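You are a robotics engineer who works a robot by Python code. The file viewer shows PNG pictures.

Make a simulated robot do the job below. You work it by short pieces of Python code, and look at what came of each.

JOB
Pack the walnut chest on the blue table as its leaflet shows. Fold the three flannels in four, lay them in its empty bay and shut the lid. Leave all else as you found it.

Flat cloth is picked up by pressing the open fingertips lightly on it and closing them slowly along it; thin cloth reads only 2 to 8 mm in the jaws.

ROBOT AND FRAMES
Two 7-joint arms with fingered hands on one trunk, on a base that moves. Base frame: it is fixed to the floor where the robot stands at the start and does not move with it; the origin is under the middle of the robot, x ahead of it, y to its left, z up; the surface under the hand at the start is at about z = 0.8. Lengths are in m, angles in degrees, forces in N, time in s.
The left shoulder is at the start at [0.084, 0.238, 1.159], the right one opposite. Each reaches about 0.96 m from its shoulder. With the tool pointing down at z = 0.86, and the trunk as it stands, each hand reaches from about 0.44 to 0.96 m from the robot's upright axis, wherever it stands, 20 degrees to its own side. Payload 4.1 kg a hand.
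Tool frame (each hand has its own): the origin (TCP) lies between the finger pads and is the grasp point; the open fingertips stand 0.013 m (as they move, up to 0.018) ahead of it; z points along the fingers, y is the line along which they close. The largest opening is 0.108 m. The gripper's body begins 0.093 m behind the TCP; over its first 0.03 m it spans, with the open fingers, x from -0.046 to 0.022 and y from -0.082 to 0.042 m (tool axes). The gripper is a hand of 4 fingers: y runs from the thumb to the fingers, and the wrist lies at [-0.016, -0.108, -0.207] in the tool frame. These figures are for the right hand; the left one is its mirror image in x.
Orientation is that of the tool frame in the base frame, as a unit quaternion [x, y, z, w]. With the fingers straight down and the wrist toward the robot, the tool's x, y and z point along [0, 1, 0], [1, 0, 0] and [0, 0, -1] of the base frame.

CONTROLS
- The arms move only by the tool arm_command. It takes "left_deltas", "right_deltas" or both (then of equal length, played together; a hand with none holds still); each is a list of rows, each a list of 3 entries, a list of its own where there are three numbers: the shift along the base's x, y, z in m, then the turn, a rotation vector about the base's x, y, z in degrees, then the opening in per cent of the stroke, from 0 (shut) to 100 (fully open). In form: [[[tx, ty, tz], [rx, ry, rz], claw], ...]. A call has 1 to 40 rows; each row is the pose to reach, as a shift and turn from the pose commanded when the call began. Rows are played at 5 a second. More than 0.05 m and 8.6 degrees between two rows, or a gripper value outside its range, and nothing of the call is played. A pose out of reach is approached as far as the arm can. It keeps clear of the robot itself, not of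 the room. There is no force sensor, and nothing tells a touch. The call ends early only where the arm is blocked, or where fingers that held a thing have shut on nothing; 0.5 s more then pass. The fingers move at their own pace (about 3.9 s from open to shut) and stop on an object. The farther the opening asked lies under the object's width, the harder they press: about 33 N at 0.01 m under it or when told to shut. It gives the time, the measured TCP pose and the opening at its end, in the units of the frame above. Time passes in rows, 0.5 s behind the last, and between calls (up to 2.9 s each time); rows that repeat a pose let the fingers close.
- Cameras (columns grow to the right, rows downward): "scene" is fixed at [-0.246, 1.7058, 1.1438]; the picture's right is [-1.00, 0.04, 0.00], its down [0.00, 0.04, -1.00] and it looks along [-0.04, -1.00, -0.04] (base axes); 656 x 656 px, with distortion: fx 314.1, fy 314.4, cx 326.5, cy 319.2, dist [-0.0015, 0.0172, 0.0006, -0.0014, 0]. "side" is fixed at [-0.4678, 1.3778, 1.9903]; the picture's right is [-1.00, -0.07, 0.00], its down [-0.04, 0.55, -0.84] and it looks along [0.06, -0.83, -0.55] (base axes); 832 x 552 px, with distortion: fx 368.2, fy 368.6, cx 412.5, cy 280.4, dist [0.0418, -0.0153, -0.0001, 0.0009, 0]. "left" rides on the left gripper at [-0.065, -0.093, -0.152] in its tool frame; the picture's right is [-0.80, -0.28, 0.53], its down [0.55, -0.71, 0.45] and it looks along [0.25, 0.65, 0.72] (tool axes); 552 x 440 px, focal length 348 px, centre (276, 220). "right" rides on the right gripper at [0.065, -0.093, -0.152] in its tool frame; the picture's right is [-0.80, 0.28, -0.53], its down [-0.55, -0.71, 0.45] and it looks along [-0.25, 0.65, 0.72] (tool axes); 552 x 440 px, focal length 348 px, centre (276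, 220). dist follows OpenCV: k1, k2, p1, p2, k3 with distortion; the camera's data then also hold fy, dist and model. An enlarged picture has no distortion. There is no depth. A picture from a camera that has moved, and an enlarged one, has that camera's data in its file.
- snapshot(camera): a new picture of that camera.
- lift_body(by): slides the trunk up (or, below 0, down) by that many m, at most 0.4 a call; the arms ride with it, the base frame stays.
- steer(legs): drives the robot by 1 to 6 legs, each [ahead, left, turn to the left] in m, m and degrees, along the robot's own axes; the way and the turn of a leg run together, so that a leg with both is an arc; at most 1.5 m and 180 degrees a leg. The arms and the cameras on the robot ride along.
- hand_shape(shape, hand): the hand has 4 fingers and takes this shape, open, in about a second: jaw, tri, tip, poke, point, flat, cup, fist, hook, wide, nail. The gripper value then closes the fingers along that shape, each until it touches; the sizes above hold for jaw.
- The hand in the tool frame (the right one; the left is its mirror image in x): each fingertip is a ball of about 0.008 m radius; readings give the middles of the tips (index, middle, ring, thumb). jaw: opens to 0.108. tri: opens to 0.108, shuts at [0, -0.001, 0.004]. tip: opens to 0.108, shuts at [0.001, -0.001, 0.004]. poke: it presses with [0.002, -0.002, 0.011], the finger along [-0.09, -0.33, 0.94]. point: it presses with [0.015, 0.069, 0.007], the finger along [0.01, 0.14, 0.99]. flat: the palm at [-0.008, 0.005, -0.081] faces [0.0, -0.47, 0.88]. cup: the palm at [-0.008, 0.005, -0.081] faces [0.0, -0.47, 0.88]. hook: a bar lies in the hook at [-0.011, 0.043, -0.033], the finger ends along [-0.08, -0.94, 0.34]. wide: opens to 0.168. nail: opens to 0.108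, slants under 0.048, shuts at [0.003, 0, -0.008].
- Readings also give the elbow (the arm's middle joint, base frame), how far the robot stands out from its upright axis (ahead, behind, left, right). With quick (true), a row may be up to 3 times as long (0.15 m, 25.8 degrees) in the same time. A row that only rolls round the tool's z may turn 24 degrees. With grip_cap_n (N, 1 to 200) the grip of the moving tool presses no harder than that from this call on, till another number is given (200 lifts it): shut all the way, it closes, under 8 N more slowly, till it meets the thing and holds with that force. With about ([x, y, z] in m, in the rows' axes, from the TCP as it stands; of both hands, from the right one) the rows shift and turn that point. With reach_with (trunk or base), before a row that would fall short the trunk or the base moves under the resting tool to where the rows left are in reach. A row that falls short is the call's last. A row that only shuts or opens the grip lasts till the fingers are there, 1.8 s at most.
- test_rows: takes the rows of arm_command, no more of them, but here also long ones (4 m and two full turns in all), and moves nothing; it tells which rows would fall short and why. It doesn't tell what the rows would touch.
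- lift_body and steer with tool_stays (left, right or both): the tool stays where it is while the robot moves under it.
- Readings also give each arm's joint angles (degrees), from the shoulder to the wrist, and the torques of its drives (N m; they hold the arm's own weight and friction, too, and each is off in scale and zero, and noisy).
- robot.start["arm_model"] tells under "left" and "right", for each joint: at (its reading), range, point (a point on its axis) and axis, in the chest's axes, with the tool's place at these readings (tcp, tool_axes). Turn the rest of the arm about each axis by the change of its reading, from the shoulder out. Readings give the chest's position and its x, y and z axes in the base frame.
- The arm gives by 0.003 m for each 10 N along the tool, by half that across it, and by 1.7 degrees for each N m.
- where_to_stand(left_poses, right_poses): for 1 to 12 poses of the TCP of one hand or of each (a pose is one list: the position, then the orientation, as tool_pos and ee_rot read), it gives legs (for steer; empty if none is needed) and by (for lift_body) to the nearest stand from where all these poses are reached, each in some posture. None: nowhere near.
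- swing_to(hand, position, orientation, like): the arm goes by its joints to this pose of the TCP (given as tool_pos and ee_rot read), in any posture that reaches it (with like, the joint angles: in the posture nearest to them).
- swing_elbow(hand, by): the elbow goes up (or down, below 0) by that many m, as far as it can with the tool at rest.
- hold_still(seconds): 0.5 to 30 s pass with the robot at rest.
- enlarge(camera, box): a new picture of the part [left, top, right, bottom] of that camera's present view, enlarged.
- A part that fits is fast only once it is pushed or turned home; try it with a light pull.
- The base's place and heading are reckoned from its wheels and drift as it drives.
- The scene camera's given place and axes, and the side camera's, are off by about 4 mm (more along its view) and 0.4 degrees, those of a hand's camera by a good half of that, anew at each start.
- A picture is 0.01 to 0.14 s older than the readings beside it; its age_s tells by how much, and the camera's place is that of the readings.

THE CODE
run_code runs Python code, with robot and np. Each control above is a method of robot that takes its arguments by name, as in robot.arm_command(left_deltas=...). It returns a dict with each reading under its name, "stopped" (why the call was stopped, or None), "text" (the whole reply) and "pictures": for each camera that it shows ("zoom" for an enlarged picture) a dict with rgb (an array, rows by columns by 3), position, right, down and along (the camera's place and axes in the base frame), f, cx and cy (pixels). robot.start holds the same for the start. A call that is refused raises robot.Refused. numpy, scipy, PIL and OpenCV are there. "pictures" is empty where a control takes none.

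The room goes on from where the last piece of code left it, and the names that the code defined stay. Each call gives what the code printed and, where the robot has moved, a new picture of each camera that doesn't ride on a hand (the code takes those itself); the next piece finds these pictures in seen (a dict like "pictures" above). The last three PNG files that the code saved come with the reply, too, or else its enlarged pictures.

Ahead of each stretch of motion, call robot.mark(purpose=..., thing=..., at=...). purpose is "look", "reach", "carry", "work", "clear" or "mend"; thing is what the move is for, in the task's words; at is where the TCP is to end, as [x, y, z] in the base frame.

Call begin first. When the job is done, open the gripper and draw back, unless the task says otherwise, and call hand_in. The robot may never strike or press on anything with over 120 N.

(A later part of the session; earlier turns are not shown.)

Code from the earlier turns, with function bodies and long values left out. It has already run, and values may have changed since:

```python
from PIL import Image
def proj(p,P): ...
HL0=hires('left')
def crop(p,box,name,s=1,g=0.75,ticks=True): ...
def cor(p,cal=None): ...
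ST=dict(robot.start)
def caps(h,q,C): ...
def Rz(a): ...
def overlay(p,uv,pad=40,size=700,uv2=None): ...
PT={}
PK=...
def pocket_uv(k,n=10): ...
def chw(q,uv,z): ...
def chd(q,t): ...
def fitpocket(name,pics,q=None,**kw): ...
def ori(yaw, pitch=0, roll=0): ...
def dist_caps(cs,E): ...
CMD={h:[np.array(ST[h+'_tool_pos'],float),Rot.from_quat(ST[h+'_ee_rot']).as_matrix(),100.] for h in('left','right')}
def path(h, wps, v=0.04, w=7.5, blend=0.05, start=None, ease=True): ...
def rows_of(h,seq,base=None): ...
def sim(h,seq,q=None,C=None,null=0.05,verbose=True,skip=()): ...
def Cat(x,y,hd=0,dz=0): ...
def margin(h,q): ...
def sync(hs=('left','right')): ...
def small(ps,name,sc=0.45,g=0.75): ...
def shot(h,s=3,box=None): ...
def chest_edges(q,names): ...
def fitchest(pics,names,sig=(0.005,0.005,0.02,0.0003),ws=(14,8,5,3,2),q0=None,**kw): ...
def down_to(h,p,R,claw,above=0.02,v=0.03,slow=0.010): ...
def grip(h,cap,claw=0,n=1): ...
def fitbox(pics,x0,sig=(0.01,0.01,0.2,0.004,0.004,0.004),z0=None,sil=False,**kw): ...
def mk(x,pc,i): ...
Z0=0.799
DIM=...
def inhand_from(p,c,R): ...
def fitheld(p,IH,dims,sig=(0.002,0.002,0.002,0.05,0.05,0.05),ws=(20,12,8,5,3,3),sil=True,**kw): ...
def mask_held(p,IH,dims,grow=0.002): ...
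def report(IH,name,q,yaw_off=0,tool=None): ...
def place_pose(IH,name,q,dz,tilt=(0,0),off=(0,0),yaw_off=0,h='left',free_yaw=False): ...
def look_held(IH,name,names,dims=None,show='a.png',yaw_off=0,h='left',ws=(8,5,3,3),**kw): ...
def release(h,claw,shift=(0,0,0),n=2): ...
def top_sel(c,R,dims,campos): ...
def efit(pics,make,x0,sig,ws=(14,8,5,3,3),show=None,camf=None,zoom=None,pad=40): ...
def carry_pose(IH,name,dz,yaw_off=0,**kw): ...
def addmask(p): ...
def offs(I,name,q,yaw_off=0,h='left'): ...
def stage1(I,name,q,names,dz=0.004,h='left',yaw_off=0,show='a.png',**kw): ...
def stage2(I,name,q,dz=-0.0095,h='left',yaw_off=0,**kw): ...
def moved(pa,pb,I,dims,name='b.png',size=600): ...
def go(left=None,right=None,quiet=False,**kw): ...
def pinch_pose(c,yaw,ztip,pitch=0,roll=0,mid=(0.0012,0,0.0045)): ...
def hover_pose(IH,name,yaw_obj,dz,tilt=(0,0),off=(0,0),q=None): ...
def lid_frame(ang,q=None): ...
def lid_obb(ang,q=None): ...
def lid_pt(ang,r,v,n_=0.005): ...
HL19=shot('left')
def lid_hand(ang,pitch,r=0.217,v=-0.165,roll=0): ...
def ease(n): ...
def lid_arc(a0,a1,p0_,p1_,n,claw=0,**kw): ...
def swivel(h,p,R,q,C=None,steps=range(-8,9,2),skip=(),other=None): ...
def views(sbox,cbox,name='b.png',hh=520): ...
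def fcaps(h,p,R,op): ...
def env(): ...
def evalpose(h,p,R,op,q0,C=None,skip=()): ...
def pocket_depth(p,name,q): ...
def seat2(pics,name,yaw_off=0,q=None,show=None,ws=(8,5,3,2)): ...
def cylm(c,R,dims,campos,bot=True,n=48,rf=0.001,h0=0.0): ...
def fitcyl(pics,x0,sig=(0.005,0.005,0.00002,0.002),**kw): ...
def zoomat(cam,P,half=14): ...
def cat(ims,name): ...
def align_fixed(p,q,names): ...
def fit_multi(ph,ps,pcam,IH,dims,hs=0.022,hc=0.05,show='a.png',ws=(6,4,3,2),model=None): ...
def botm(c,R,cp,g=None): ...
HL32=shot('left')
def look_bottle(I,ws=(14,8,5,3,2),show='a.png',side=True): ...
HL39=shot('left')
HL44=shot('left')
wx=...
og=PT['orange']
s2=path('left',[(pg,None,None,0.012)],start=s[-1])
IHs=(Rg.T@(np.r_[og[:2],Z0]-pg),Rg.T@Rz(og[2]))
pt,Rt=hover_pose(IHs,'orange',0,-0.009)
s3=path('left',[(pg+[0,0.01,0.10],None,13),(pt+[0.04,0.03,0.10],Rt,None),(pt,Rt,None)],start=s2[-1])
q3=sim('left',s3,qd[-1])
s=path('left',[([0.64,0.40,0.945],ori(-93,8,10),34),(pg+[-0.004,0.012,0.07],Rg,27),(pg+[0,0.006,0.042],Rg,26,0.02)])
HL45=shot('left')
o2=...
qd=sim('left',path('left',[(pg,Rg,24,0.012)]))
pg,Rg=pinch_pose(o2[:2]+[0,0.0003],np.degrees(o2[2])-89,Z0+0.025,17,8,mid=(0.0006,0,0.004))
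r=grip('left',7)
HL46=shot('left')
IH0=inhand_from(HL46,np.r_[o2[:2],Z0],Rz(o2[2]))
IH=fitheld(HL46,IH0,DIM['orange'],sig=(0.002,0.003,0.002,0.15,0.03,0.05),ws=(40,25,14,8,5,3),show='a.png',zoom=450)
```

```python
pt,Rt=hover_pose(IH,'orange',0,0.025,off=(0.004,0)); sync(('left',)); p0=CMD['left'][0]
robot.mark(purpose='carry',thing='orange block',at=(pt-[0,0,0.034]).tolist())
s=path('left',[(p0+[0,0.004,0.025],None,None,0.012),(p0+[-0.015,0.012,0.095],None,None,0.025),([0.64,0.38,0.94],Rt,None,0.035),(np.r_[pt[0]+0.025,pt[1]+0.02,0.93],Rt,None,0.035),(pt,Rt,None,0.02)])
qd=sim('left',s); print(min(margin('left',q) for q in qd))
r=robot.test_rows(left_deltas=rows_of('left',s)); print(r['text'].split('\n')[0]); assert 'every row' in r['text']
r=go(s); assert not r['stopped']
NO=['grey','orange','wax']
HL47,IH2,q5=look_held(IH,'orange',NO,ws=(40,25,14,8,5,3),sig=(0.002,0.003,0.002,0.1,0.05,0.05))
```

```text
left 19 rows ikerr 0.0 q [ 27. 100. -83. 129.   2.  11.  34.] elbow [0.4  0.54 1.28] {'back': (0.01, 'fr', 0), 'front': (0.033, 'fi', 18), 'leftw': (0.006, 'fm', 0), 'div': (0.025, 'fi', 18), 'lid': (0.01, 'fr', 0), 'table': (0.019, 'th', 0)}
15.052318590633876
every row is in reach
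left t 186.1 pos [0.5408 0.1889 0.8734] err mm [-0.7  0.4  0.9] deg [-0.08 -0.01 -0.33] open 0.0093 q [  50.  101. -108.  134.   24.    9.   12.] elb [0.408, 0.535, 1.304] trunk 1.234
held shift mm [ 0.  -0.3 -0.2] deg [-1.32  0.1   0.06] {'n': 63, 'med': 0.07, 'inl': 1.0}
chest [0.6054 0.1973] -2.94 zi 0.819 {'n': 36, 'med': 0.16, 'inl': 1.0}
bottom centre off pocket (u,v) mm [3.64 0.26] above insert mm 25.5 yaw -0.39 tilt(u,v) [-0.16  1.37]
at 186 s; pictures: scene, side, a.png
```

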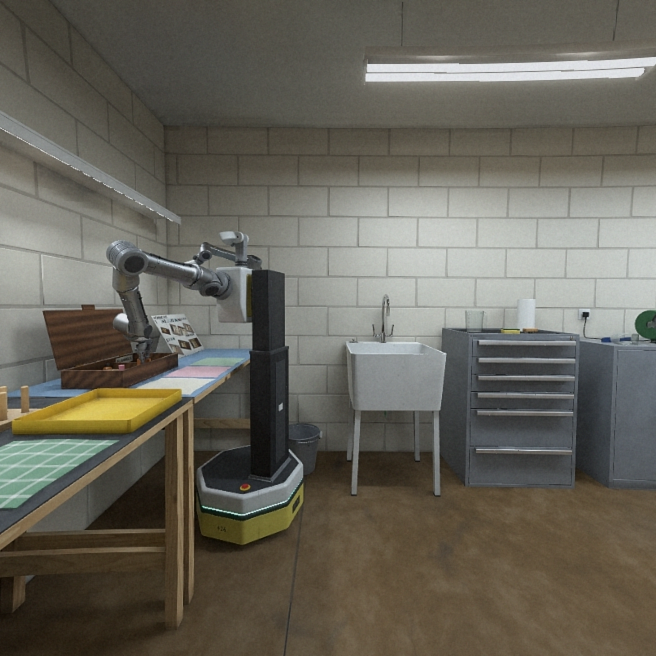

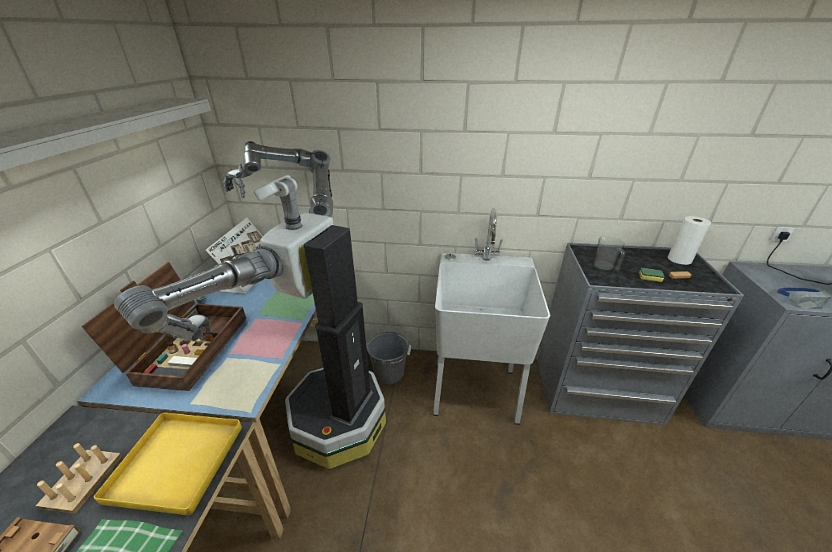

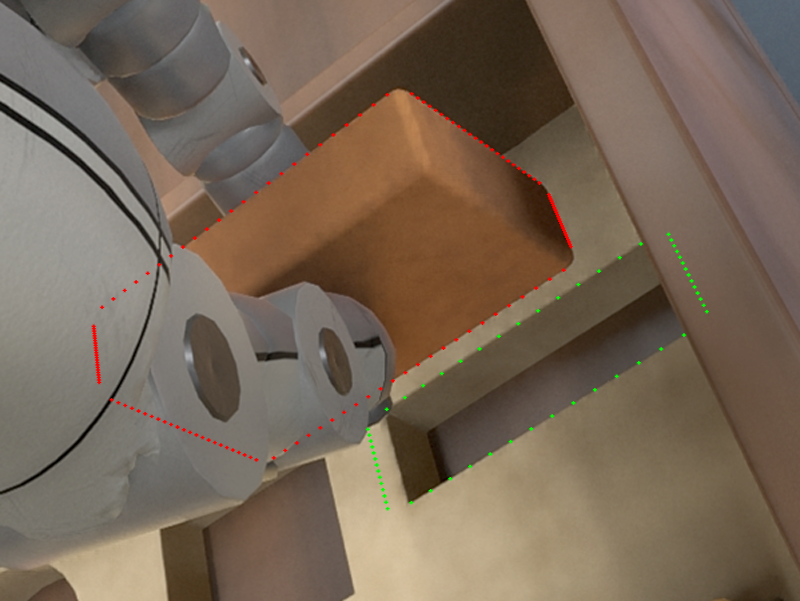

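```python
for p in(HL44,HL32,HL19):
    q_=fitchest([p],['grey','wax']+(['brass'] if p is not HL44 else []),sig=(0.003,0.003,0.002,0.001),ws=(8,5,3,2))
    def make(x,pc,i):
        def f(y): P,T=pocket_uv(y); return chw(q_,P,q_['zi']),chd(q_,T)
        return f
    x,info,D=efit([p],make,[-0.068,-0.012,0.057,0.0164],[0.002,0.001,0.003,0.001],ws=(10,6,4,3,2),show='a.png' if p is HL44 else None,zoom=400); print(x.round(4),info)
o3=fitbox([HL0,HL45],list(o2[:3])+[0.056,0.014,0.034],sig=(0.005,0.005,0.05,0.003,0.0005,0.001),sil=True,ws=(8,5,3,2),show='b.png',zoom=400,pad=15)
o4=fitbox([HL0],list(o2[:3])+[0.056,0.014,0.034],sig=(0.005,0.005,0.05,0.003,0.0001,0.0001),sil=True,ws=(8,5,3,2))
```

```text
chest [0.6056 0.1974] -2.83 zi 0.8184 {'n': 58, 'med': 0.08, 'inl': 1.0}
[-0.0677 -0.0119  0.0548  0.0166] {'n': 31, 'med': 0.07, 'inl': 1.0}
chest [0.6046 0.1969] -2.72 zi 0.8181 {'n': 74, 'med': 0.09, 'inl': 1.0}
[-0.0683 -0.012   0.056   0.0166] {'n': 31, 'med': 0.06, 'inl': 1.0}
chest [0.6046 0.1984] -2.79 zi 0.8184 {'n': 102, 'med': 0.07, 'inl': 1.0}
[-0.0689 -0.0119  0.0569  0.0165] {'n': 31, 'med': 0.05, 'inl': 1.0}
xy [0.7116 0.4597] yaw -6.31 dims [0.0578 0.0129 0.0348] {'n': 90, 'med': 0.12, 'inl': 1.0}
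xy [0.7122 0.4602] yaw -5.84 dims [0.0581 0.0139 0.034 ] {'n': 87, 'med': 0.07, 'inl': 1.0}
at 186 s; pictures: a.png, b.png
```

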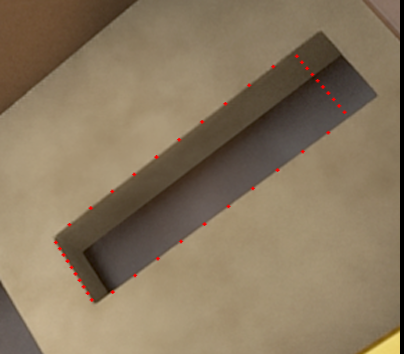

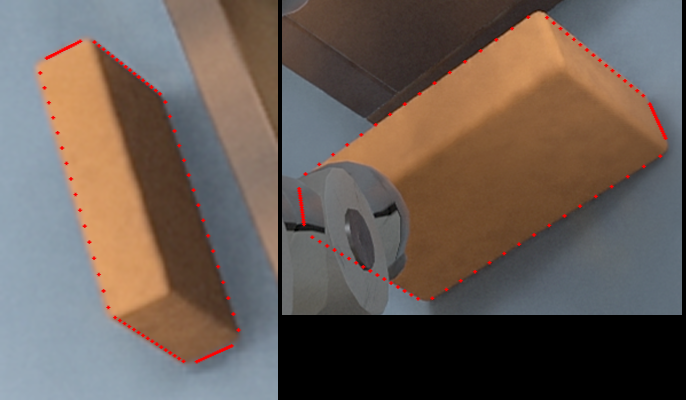

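```python
PK['orange']=[-0.0705,-0.012,0.0605,0.0165]
q_=fitchest([HL44],['grey','wax'],sig=(0.003,0.003,0.002,0.001),ws=(8,5,3,2))
PK['orange']=fitpocket('orange',[HL44],q_); assert abs(PK['orange'][2]-0.0605)<0.0006
q5=fitchest([mask_held(HL47,IH2,DIM['orange'],0.001)],NO,sig=(0.003,0.003,0.002,0.001),ws=(8,5,3,2)); report(IH2,'orange',q5)
HL48,IH3,q6=stage1(IH2,'orange',q5,NO,dz=0.003,show='a.png')
q6['yaw']=q5['yaw']; o_=offs(IH3,'orange',q6); print(o_); assert np.abs(o_[0]).max()<1.5 and abs(o_[2])<2
r=stage2(IH3,'orange',q6,dz=-0.009)
HL49=shot('left'); moved(HL48,HL49,IH3,DIM['orange'],size=450); report(IH3,'orange',q6)
```

```text
chest [0.6056 0.1974] -2.83 zi 0.8184 {'n': 58, 'med': 0.08, 'inl': 1.0}
orange [-0.0707 -0.0119  0.0606  0.0166] {'n': 39, 'med': 0.05, 'inl': 1.0}
chest [0.6056 0.1971] -2.85 zi 0.8188 {'n': 39, 'med': 0.1, 'inl': 1.0}
bottom centre off pocket (u,v) mm [7.76 0.41] above insert mm 25.7 yaw -0.48 tilt(u,v) [-0.16  1.37]
held shift mm [-0.   0.1  0.1] deg [ 0.02 -0.28  0.14] {'n': 22, 'med': 0.18, 'inl': 0.95}
chest [0.6065 0.1969] -2.86 zi 0.818 {'n': 31, 'med': 0.22, 'inl': 1.0}
bottom centre off pocket (u,v) mm [-0.23 -0.93] above insert mm 3.6 yaw -0.22 tilt(u,v) [ 0.3  -0.12]
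(array([-0.22919642, -0.92188292]), np.float64(3.5744995053054174), np.float64(-0.230892006482037))
left t 189.8 pos [0.5332 0.1887 0.8375] err mm [-0.8  0.6 -0.5] deg [ 0.09 -0.24  0.27] open 0.0118 q [ 27.  97. -85. 134.  33.   3.   1.] elb [0.403, 0.543, 1.265] trunk 1.234
bottom centre off pocket (u,v) mm [-0.74  0.65] above insert mm -9.5 yaw 0.27 tilt(u,v) [-0.24 -0.11]
at 190 s; pictures: scene, side, a.png, b.png
```

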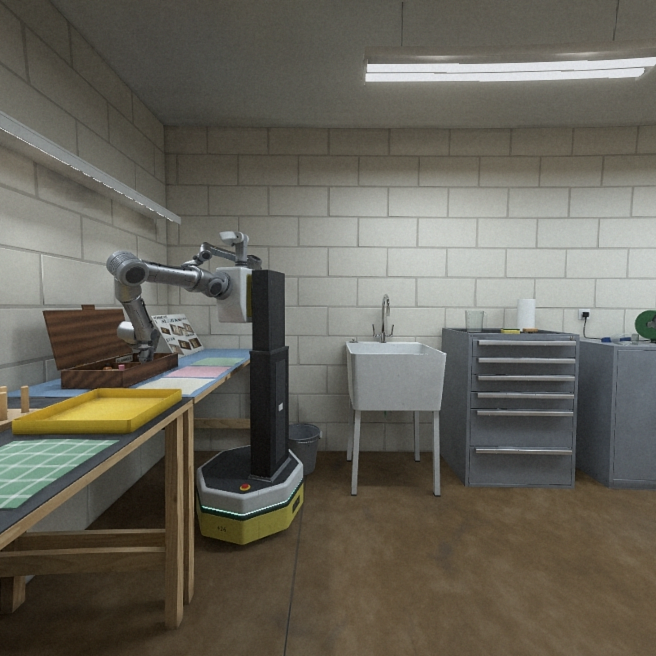

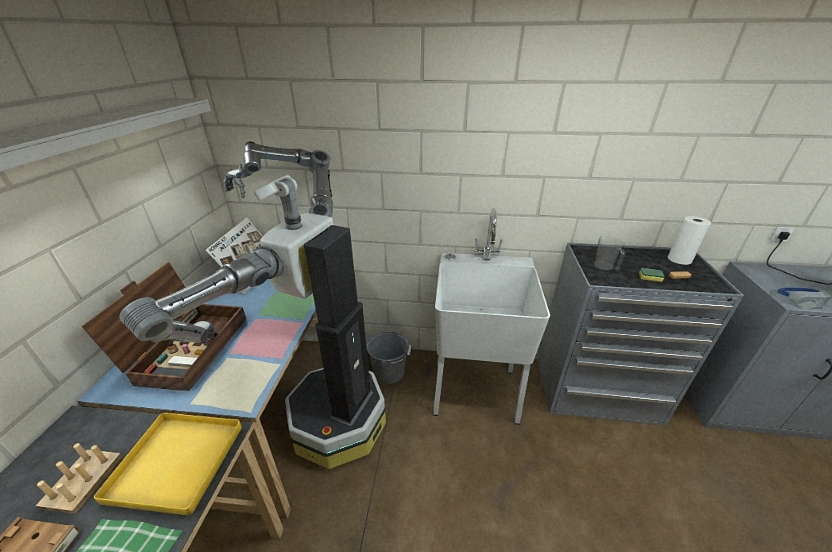

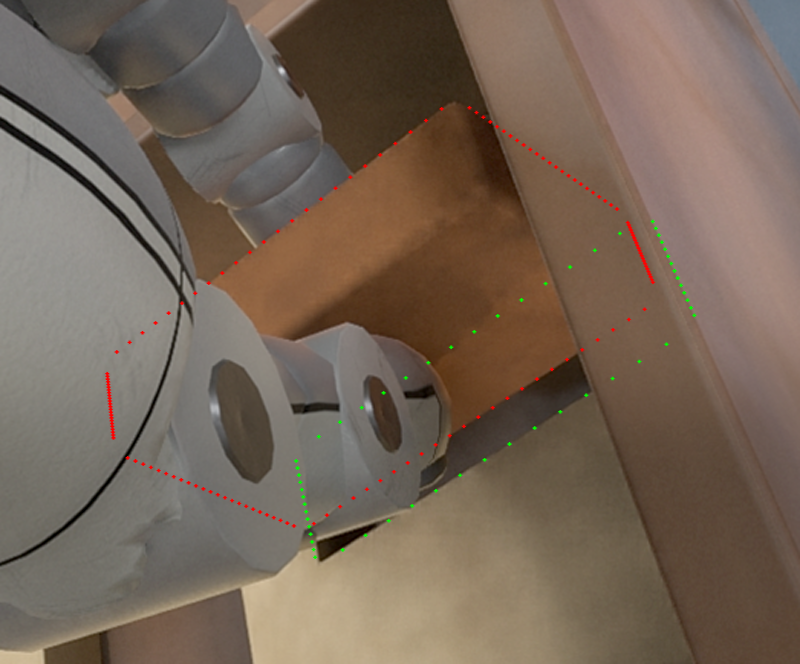

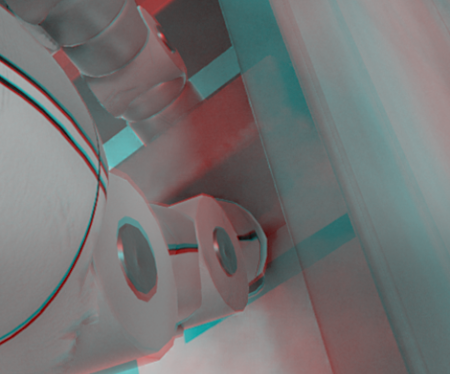

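```python
p0,R0,_=CMD['left']
sA=release('left',19,(0,0,0.0005),3); sA+=path('left',[(p0+[0,0,0.03],None,20,0.012),(p0+[0.015,-0.02,0.07],ori(-85,0,8),26,0.025),([0.60,0.09,0.93],ori(-65,-3,8),40,0.03)],start=sA[-1])
pg,Rg=pinch_pose(wx,-32,Z0+0.0225,3,10)
sB=path('left',[([0.67,-0.08,0.925],ori(-40,2,10),54),(pg+[-0.008,0,0.05],Rg,55,0.025)],start=sA[-1])
s2=path('left',[(pg,None,None,0.015)],start=sB[-1]); qd=sim('left',sA+sB+s2); print(min(margin('left',q) for q in qd))
for q in qd[3::3]: print(np.degrees(q).round(0))
r=robot.test_rows(left_deltas=rows_of('left',sA+sB+s2)); print(r['text'].split('\n')[0])
```

```text
left 31 rows ikerr 0.0148 q [ 62.  36. -86.  94.  24. -63.  75.] elbow [0.6  0.22 1.11] {'front': (0.017, 'fi2', 2), 'rightw': (0.039, 'th', 18), 'div': (0.005, 'fi', 2), 'lid': (0.034, 'fr', 17), 'table': (0.014, 'th', 30)}
1.1459155902616476
[ 32.  97. -90. 132.  28.   5.   7.]
[  44.  101. -100.  136.   21.    1.   18.]
[  59.   96. -101.  143.   25.  -25.   35.]
[ 63.  87. -97. 143.  27. -41.  51.]
[ 64.  73. -93. 139.  25. -55.  65.]
[ 67.  54. -88. 126.  26. -71.  77.]
[ 67.  45. -87. 111.  27. -69.  77.]
[ 67.  40. -86. 101.  28. -67.  76.]
[ 64.  38. -86.  97.  26. -65.  76.]
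[ 62.  36. -86.  94.  24. -63.  75.]
every row is in reach
at 190 s; pictures: scene, side
```

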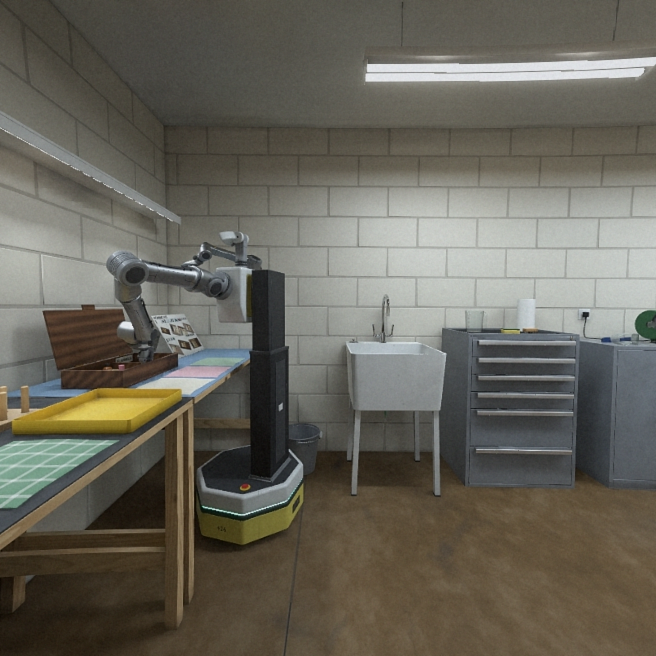

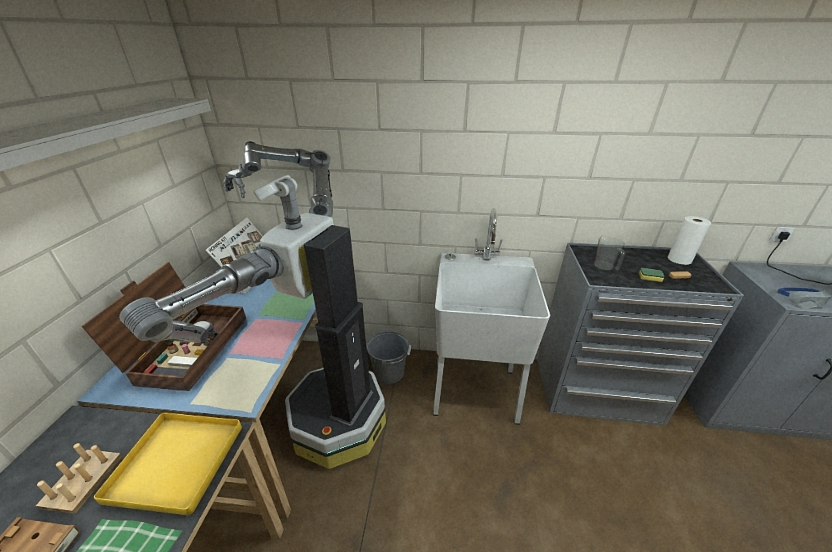

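```python
robot.mark(purpose='clear',thing='orange block',at=(p0+[0,0,0.03]).tolist())
sA=release('left',19,(0,0,0.0005),3); sA+=path('left',[(p0+[0,0,0.03],None,20,0.012),(p0+[0.025,-0.015,0.068],ori(-85,0,8),26,0.025)],start=sA[-1])
r=go(sA); assert not r['stopped']
HL50=shot('left'); crop(HL50,[700,500,1656,1320],'b.png',0.4)
sB=path('left',[([0.625,0.09,0.925],ori(-65,-3,8),40,0.03),([0.675,-0.08,0.925],ori(-40,2,10),54),(pg+[-0.008,0,0.05],Rg,55,0.025)])
qd=sim('left',sB); r=robot.test_rows(left_deltas=rows_of('left',sB)); print(r['text'].split('\n')[0]); assert 'every row' in r['text']
robot.mark(purpose='reach',thing='wax tin',at=pg.tolist())
r=go(sB); assert not r['stopped']; print(ST['left_fingertips'])
HL51=shot('left'); w2=fitcyl([HL51],[wx[0],wx[1],0.022,0.029],sig=(0.005,0.005,0.0005,0.002),ws=(20,12,8,5,3),show='a.png',zoom=500)
```

```text
left t 193.2 pos [0.558  0.1737 0.9055] err mm [-1.   0.6 -0.5] deg [ 0.25 -0.25 -0.16] open 0.0279 q [ 50. 102. -94. 144.  39. -16.  11.] elb [0.41, 0.533, 1.31] trunk 1.234
left 15 rows ikerr 0.0029 q [ 63.  38. -80. 100.  27. -70.  72.] elbow [0.6  0.23 1.12] {'rightw': (0.038, 'fi', 6), 'lid': (0.027, 'fr', 7)}
every row is in reach
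left t 197.3 pos [ 0.7625 -0.1513  0.8744] err mm [-0.6  0.3 -1.3] deg [ 0.47  0.24 -0.03] open 0.058 q [ 63.  39. -81. 102.  27. -71.  72.] elb [0.604, 0.231, 1.122] trunk 1.233
[[-0.0004, 0.0372, 0.0037], [0.0095, -0.0038, -0.0507], [0.0271, -0.0077, -0.0601], [0.0044, -0.037, 0.0037]]
xy [ 0.7718 -0.1511] r,h [0.0198 0.031 ] {'n': 41, 'med': 0.1, 'inl': 0.85}
at 197 s; pictures: scene, side, b.png, a.png
```

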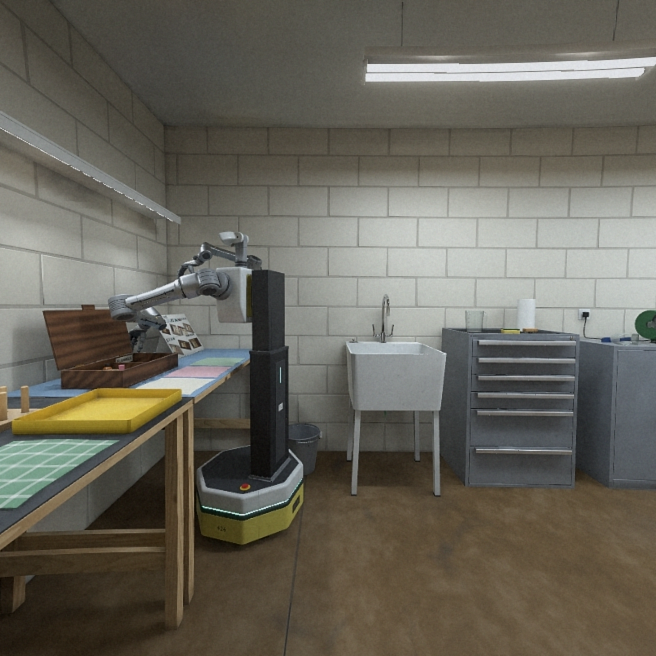

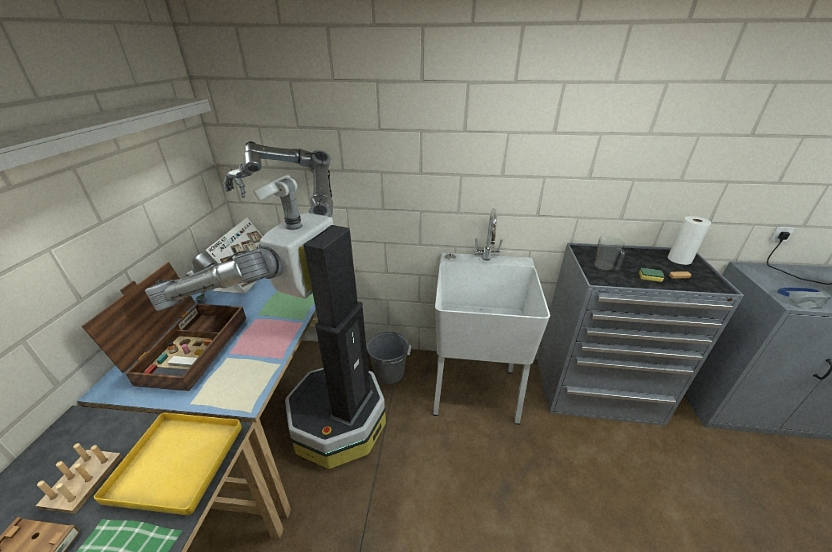

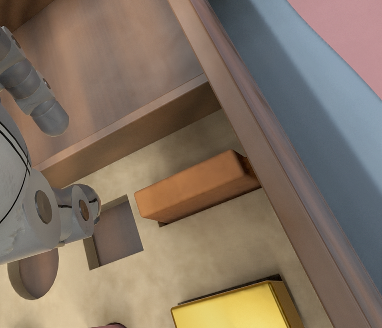

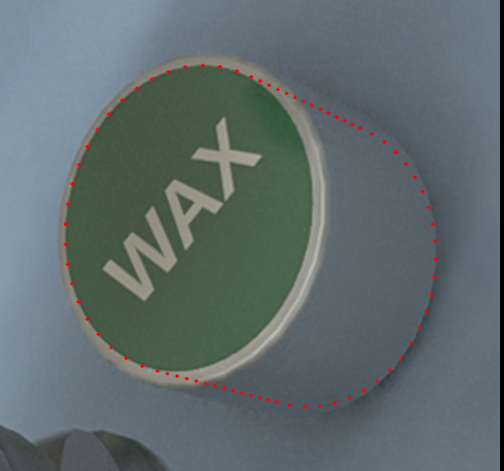

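```python
def waxm(c,R,cp,g=None):
    g=WG if g is None else g; a=np.linspace(0,2*np.pi,60,endpoint=False)
    P=c+np.stack([g[0]*np.cos(a),g[0]*np.sin(a),np.full(60,g[1])],1)@R.T; T=np.stack([-np.sin(a),np.cos(a),0*a],1)@R.T
    P1,T1=cylm(c,R,(g[2],g[1]),cp); return np.r_[P,P1[24:]],np.r_[T,T1[24:]]
x,info,D=efit([HL51,HL39],lambda x,pc,i:(lambda y:waxm(np.r_[y[:2]+(y[5:7] if i else 0),Z0],np.eye(3),pc['position'],y[2:5])),[0.7718,-0.1505,0.0202,0.029,0.022,0,0],(0.003,0.003,0.001,0.002,0.0002,0.001,0.001),ws=(14,10,6,4,3),show='a.png',zoom=350,pad=15); print(x.round(4),info)
WG=x[2:5]; w2=x[:2]; DIM['wax']=(0.022,WG[1])
```

```text
[ 0.7742 -0.1507  0.02    0.0276  0.022  -0.0003 -0.0003] {'n': 188, 'med': 0.13, 'inl': 1.0}
at 197 s; pictures: a.png
```

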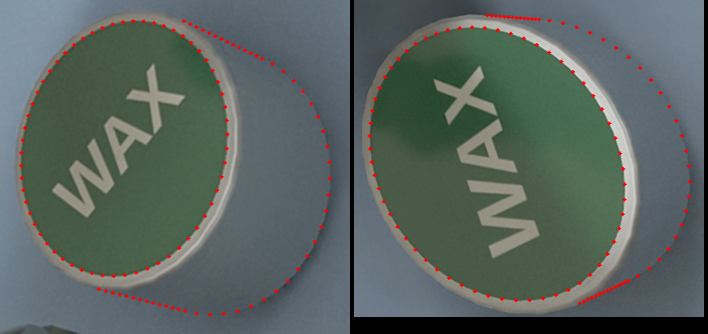

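```python
pg,Rg=pinch_pose(w2,-30,Z0+0.0212,1.5,10,mid=(0.0013,-0.001,0.0037))
r=go(down_to('left',pg,Rg,53,v=0.02),quiet=True); assert not r['stopped']
r=grip('left',9); print(ST['left_fingertips'])
HL52=shot('left')
x,info,D=efit([HL52],lambda x,pc,i:(lambda y:waxm(np.r_[y[:2],Z0],np.eye(3),pc['position'])),[*w2],(0.003,0.003),ws=(25,14,8,5,3)); print(x.round(4),info)
IH=inhand_from(HL52,np.r_[x,Z0],np.eye(3)); print(IH[0])
for yo in(10,2,-6):
    pt,Rt=hover_pose(IH,'wax',yo,-0.009); print(yo,evalpose('left',pt,Rt,0.05,np.radians([60,80,-90,135,40,-60,60]))[:4])
pt,Rt=hover_pose(IH,'wax',0,0.03,off=(-0.004,0)); sync(('left',)); p0=CMD['left'][0]
s=path('left',[(p0+[-0.002,0,0.03],None,None,0.015),(p0+[-0.03,0.01,0.085],None,None,0.025),([0.68,-0.075,0.93],None,None,0.03),([0.645,0.06,0.93],Rt,None,0.035),(np.r_[pt[0]-0.015,pt[1]-0.015,0.92],Rt,None,0.03),(pt,Rt,None,0.02)])
qd=sim('left',s); print(min(margin('left',q) for q in qd))
r=robot.test_rows(left_deltas=rows_of('left',s)); print(r['text'].split('\n')[0])
```

```text
left t 201.1 pos [ 0.7743 -0.1526  0.8239] err mm [0.3 0.3 0.3] deg [-0.01 -0.   -0.25] open 0.0385 q [ 61.  36. -83.  94.  25. -67.  74.] elb [0.597, 0.217, 1.098] trunk 1.232
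[[-0.0002, 0.0225, 0.0041], [0.0086, -0.0045, -0.0561], [0.0273, -0.0071, -0.0639], [0.0029, -0.0304, 0.003]]
[ 0.7719 -0.151 ] {'n': 58, 'med': 0.32, 'inl': 0.97}
[-0.00414777 -0.00354433  0.02446797]
10 (np.float64(0.0), 14, np.float64(0.372), [(0.004, 'fi', 'div'), (0.006, 'fi2', 'back')])
2 (np.float64(0.0), 15, np.float64(0.377), [(-0.0, 'fi', 'div'), (0.006, 'fr', 'back')])
-6 (np.float64(0.0), 17, np.float64(0.383), [(-0.004, 'fi', 'div'), (0.006, 'fr', 'back')])
left 20 rows ikerr 0.0 q [ 38.  88. -81. 134.   7. -49.  78.] elbow [0.45 0.51 1.23] {'back': (0.035, 'fm', 19), 'div': (0.024, 'fi', 19), 'lid': (0.021, 'fr', 8), 'table': (0.015, 'fi', 0)}
1.9574844838184016
every row is in reach
at 201 s; pictures: scene, side, 1193_zoom.png, 1194_zoom.png, 1195_zoom.png
```

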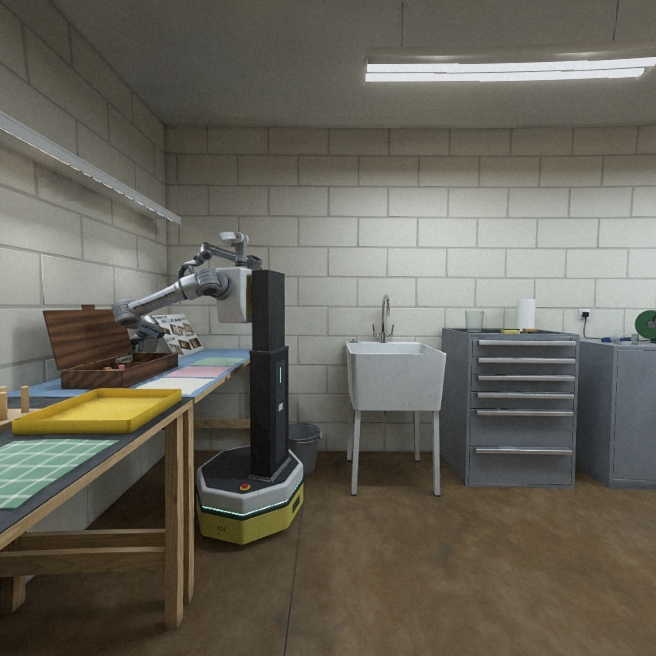

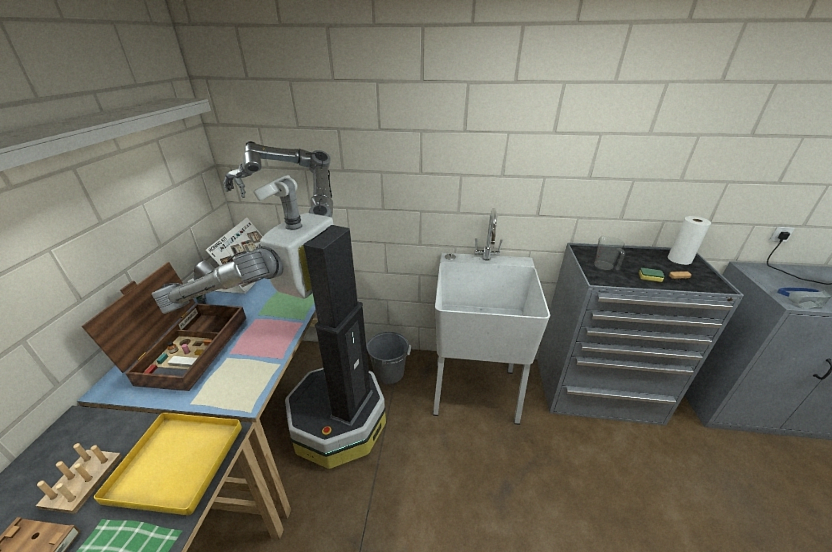

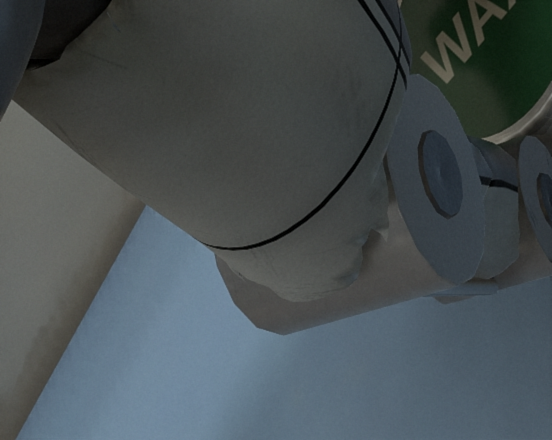

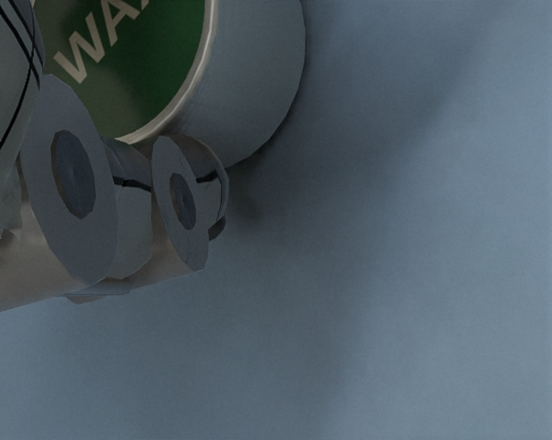

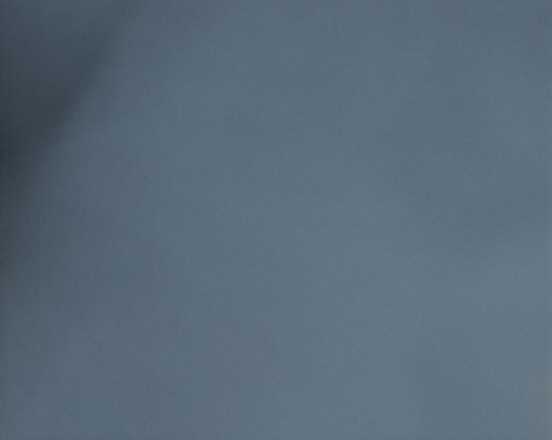

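```python
pt,Rt=hover_pose(IH,'wax',10,0.028,off=(-0.003,0.001))
s=path('left',[(p0+[-0.002,0,0.03],None,None,0.015),(p0+[-0.03,0.01,0.085],None,None,0.025),([0.675,-0.075,0.925],ori(-35,1.5,10),None,0.03),([0.655,0.06,0.92],ori(-35,1.5,10),None,0.035),(np.r_[pt[0]-0.006,pt[1]-0.012,0.905],Rt,None,0.03),(pt,Rt,None,0.02)])
qd=sim('left',s); print(min(margin('left',q) for q in qd))
r=robot.test_rows(left_deltas=rows_of('left',s)); print(r['text'].split('\n')[0]); assert 'every row' in r['text']
robot.mark(purpose='carry',thing='wax tin',at=(pt-[0,0,0.037]).tolist())
r=go(s); assert not r['stopped']
def look_wax(I,ws=(14,8,5,3,2),show='a.png'):
    p=shot('left'); I2=fit_multi(p,None,None,I,None,ws=ws,model=lambda c,R,cp:waxm(c,R,cp),show=None)
    pm=mask_held(p,I2,DIM['wax'],-0.002); q=fitchest([pm],['wax','grey'],sig=(0.002,0.002,0.002,0.0005),ws=(8,5,3,2)); report(I2,'wax',q)
    pc=cor(p); tp,TR=p['tool']
    Image.fromarray(overlay(p,proj(pc,waxm(tp+TR@I2[0],TR@I2[1],pc['position'])[0]),pad=60,size=650,uv2=proj(pc,chest_edges(q,['wax','grey'])[0]))).save(show)
    return p,I2,q
HL53,IH2,q5=look_wax(IH)
```

```text
left 20 rows ikerr 0.0 q [ 37.  85. -80. 135.   9. -59.  84.] elbow [0.46 0.51 1.21] {'back': (0.031, 'fm', 19), 'rightw': (0.036, 'fi', 10), 'div': (0.025, 'fi', 19), 'lid': (0.02, 'fr', 9), 'table': (0.015, 'fi', 0)}
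4.125538511764798
every row is in reach
left t 206.4 pos [0.6605 0.1814 0.8715] err mm [0.3 0.6 0.2] deg [-0.23  0.1   0.16] open 0.0379 q [ 37.  85. -80. 136.   9. -60.  85.] elb [0.46, 0.509, 1.211] trunk 1.233
held shift mm [-0.1 -0.1 -0.7] deg [-0.39  0.67 -0.08] [0. 0.] {'n': 43, 'med': 0.1, 'inl': 1.0}
chest [0.6044 0.1974] -2.77 zi 0.8184 {'n': 41, 'med': 0.11, 'inl': 1.0}
bottom centre off pocket (u,v) mm [-1.46  1.87] above insert mm 28.8 yaw 10.17 tilt(u,v) [-0.52 -0.25]
at 206 s; pictures: scene, side, a.png
```

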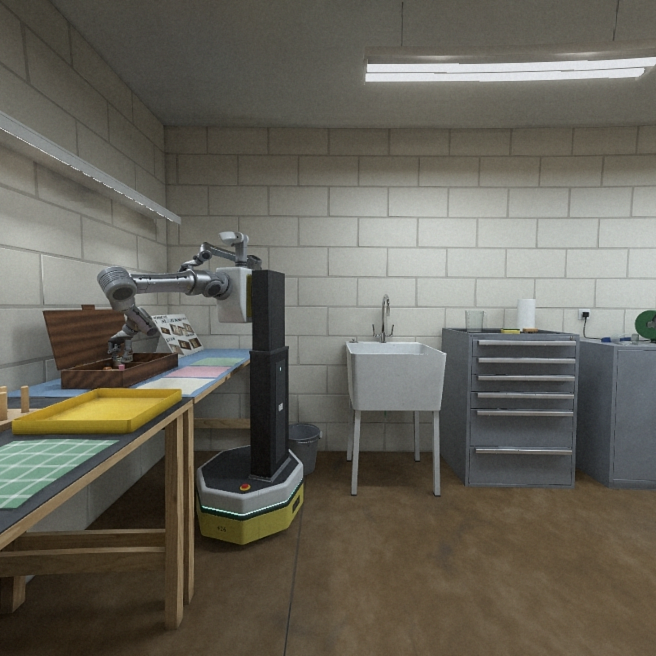

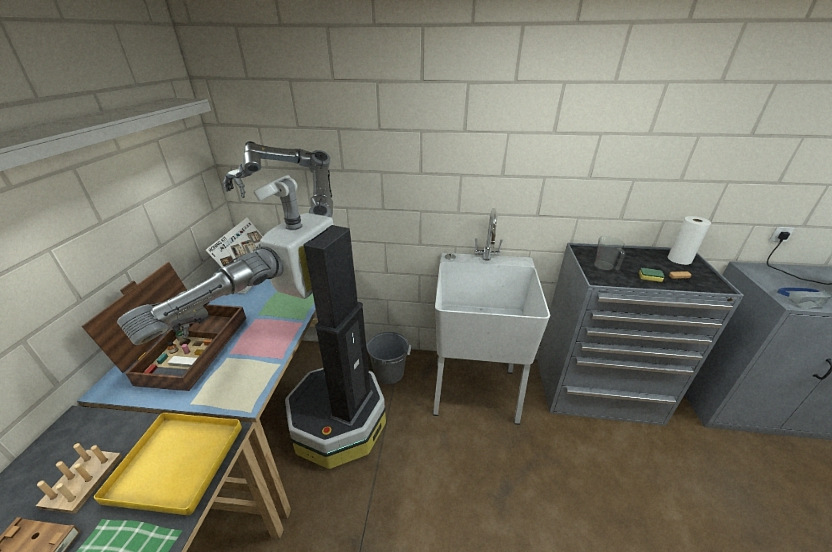

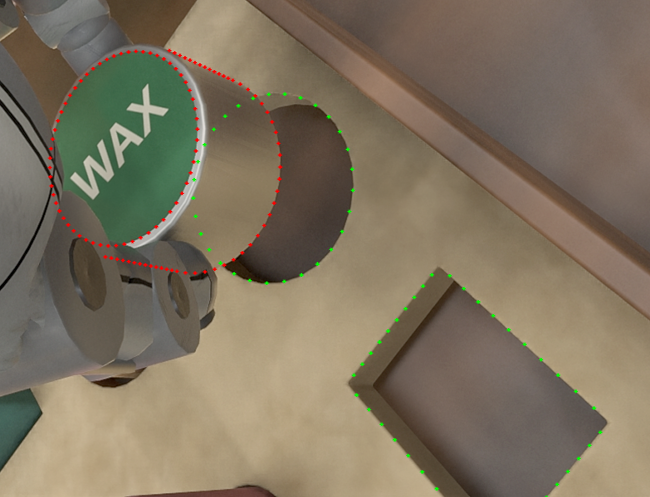

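```python
pt,Rt=place_pose(IH2,'wax',q5,0.003,tilt=(-1.5,0),free_yaw=True); sync(('left',))
r=go(path('left',[(np.r_[pt[:2],pt[2]+0.009],Rt,None,0.012),(pt,Rt,None,0.007)]),quiet=True); assert not r['stopped']
HL54,IH3,q6=look_wax(IH2,ws=(4,3,2),show='a.png')
assert np.abs(offs(IH3,'wax',q6)[0]).max()<1.5
r=stage2(IH3,'wax',q6,dz=-0.008,tilt=(-1.5,0),free_yaw=True); assert not r['stopped']
HL55=shot('left'); moved(HL54,HL55,IH3,DIM['wax'],size=400); report(IH3,'wax',q6)
gy=PT['grey']; qn=np.radians([85,25,-100,60,80,-25,-10]); qR=np.radians(ST['right_joint angles'])
for base in[(0.083,0,-19.2,0.08),(0.083,0,-19.2,0.0),(0.083,0,-32,0.08),(0.083,0,-32,0.03),(0.13,-0.02,-25,0.08)]:
    C=Cat(*base); print(base,'right arm',sorted(dist_caps(caps('right',qR,C),env()))[0])
    for pitch,roll in[(0,12),(6,16),(0,20)]:
        p,R=pinch_pose(gy,np.degrees(gy[2])-87,Z0+0.023,pitch,roll); print('  ',pitch,roll,evalpose('left',p,R,0.044,qn,C)[:4])
```

```text
held shift mm [-0.1 -0.1 -0.2] deg [ 0.29 -0.31  0.02] [0. 0.] {'n': 52, 'med': 0.1, 'inl': 1.0}
chest [0.6043 0.1976] -2.76 zi 0.8185 {'n': 33, 'med': 0.14, 'inl': 1.0}
bottom centre off pocket (u,v) mm [-0.5  -0.25] above insert mm 3.4 yaw 10.25 tilt(u,v) [-1.3  -0.05]
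left t 209.4 pos [0.6612 0.1795 0.8348] err mm [-0.3 -0.4  0.2] deg [0.05 0.2  0.  ] open 0.0382 q [ 33.  81. -80. 131.   2. -59.  87.] elb [0.461, 0.504, 1.18] trunk 1.233
bottom centre off pocket (u,v) mm [-0.39 -0.35] above insert mm -7.8 yaw 10.25 tilt(u,v) [-1.3  -0.05]
(0.083, 0, -19.2, 0.08) right arm (np.float64(0.048924672124054575), 'elbow', 'sidewall')
   0 12 (np.float64(0.0), 34, np.float64(0.715), [(-0.029, 'wrist', 'leaf'), (-0.023, 'fore1', 'leaf')])
   6 16 (np.float64(0.0), 39, np.float64(0.703), [(-0.011, 'wrist', 'leaf'), (-0.006, 'fore1', 'leaf')])
   0 20 (np.float64(0.0), 40, np.float64(0.692), [(-0.021, 'wrist', 'leaf'), (-0.018, 'fore1', 'leaf')])
(0.083, 0, -19.2, 0.0) right arm (np.float64(0.048924672124054575), 'elbow', 'sidewall')
   0 12 (np.float64(0.0), 42, np.float64(0.695), [(-0.028, 'wrist', 'leaf'), (-0.022, 'fore1', 'leaf')])
   6 16 (np.float64(0.0), 46, np.float64(0.681), [(-0.004, 'wrist', 'leaf'), (0.001, 'fore1', 'leaf')])
   0 20 (np.float64(0.0), 46, np.float64(0.67), [(-0.013, 'wrist', 'leaf'), (-0.01, 'fore1', 'leaf')])
(0.083, 0, -32, 0.08) right arm (np.float64(0.035273706793545856), 'elbow', 'sidewall')
   0 12 (np.float64(0.0), 60, np.float64(0.663), [(-0.021, 'wrist', 'leaf'), (-0.016, 'fore1', 'leaf')])
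   6 16 (np.float64(0.0), 63, np.float64(0.651), [(0.003, 'wrist', 'leaf'), (0.004, 'fi2', 'prop')])
   0 20 (np.float64(0.0), 56, np.float64(0.639), [(-0.007, 'palm1', 'prop'), (-0.004, 'fi2', 'prop')])
(0.083, 0, -32, 0.03) right arm (np.float64(0.035273706793545856), 'elbow', 'sidewall')
   0 12 (np.float64(0.0), 63, np.float64(0.648), [(-0.017, 'wrist', 'leaf'), (-0.012, 'fore1', 'leaf')])
   6 16 (np.float64(0.0), 63, np.float64(0.635), [(0.004, 'fi2', 'prop'), (0.005, 'palm1', 'prop')])
   0 20 (np.float64(0.0), 56, np.float64(0.624), [(-0.007, 'palm1', 'prop'), (-0.004, 'fi2', 'prop')])
(0.13, -0.02, -25, 0.08) right arm (np.float64(0.021260935418496107), 'elbow', 'sidewall')
   0 12 (np.float64(0.0), 55, np.float64(0.644), [(-0.01, 'wrist', 'leaf'), (-0.006, 'fore1', 'leaf')])
   6 16 (np.float64(0.0), 57, np.float64(0.632), [(-0.005, 'fore0', 'lid'), (0.004, 'fi2', 'prop')])
   0 20 (np.float64(0.0), 54, np.float64(0.621), [(-0.007, 'palm1', 'prop'), (-0.004, 'fi2', 'prop')])
at 209 s; pictures: scene, side, a.png, b.png
```

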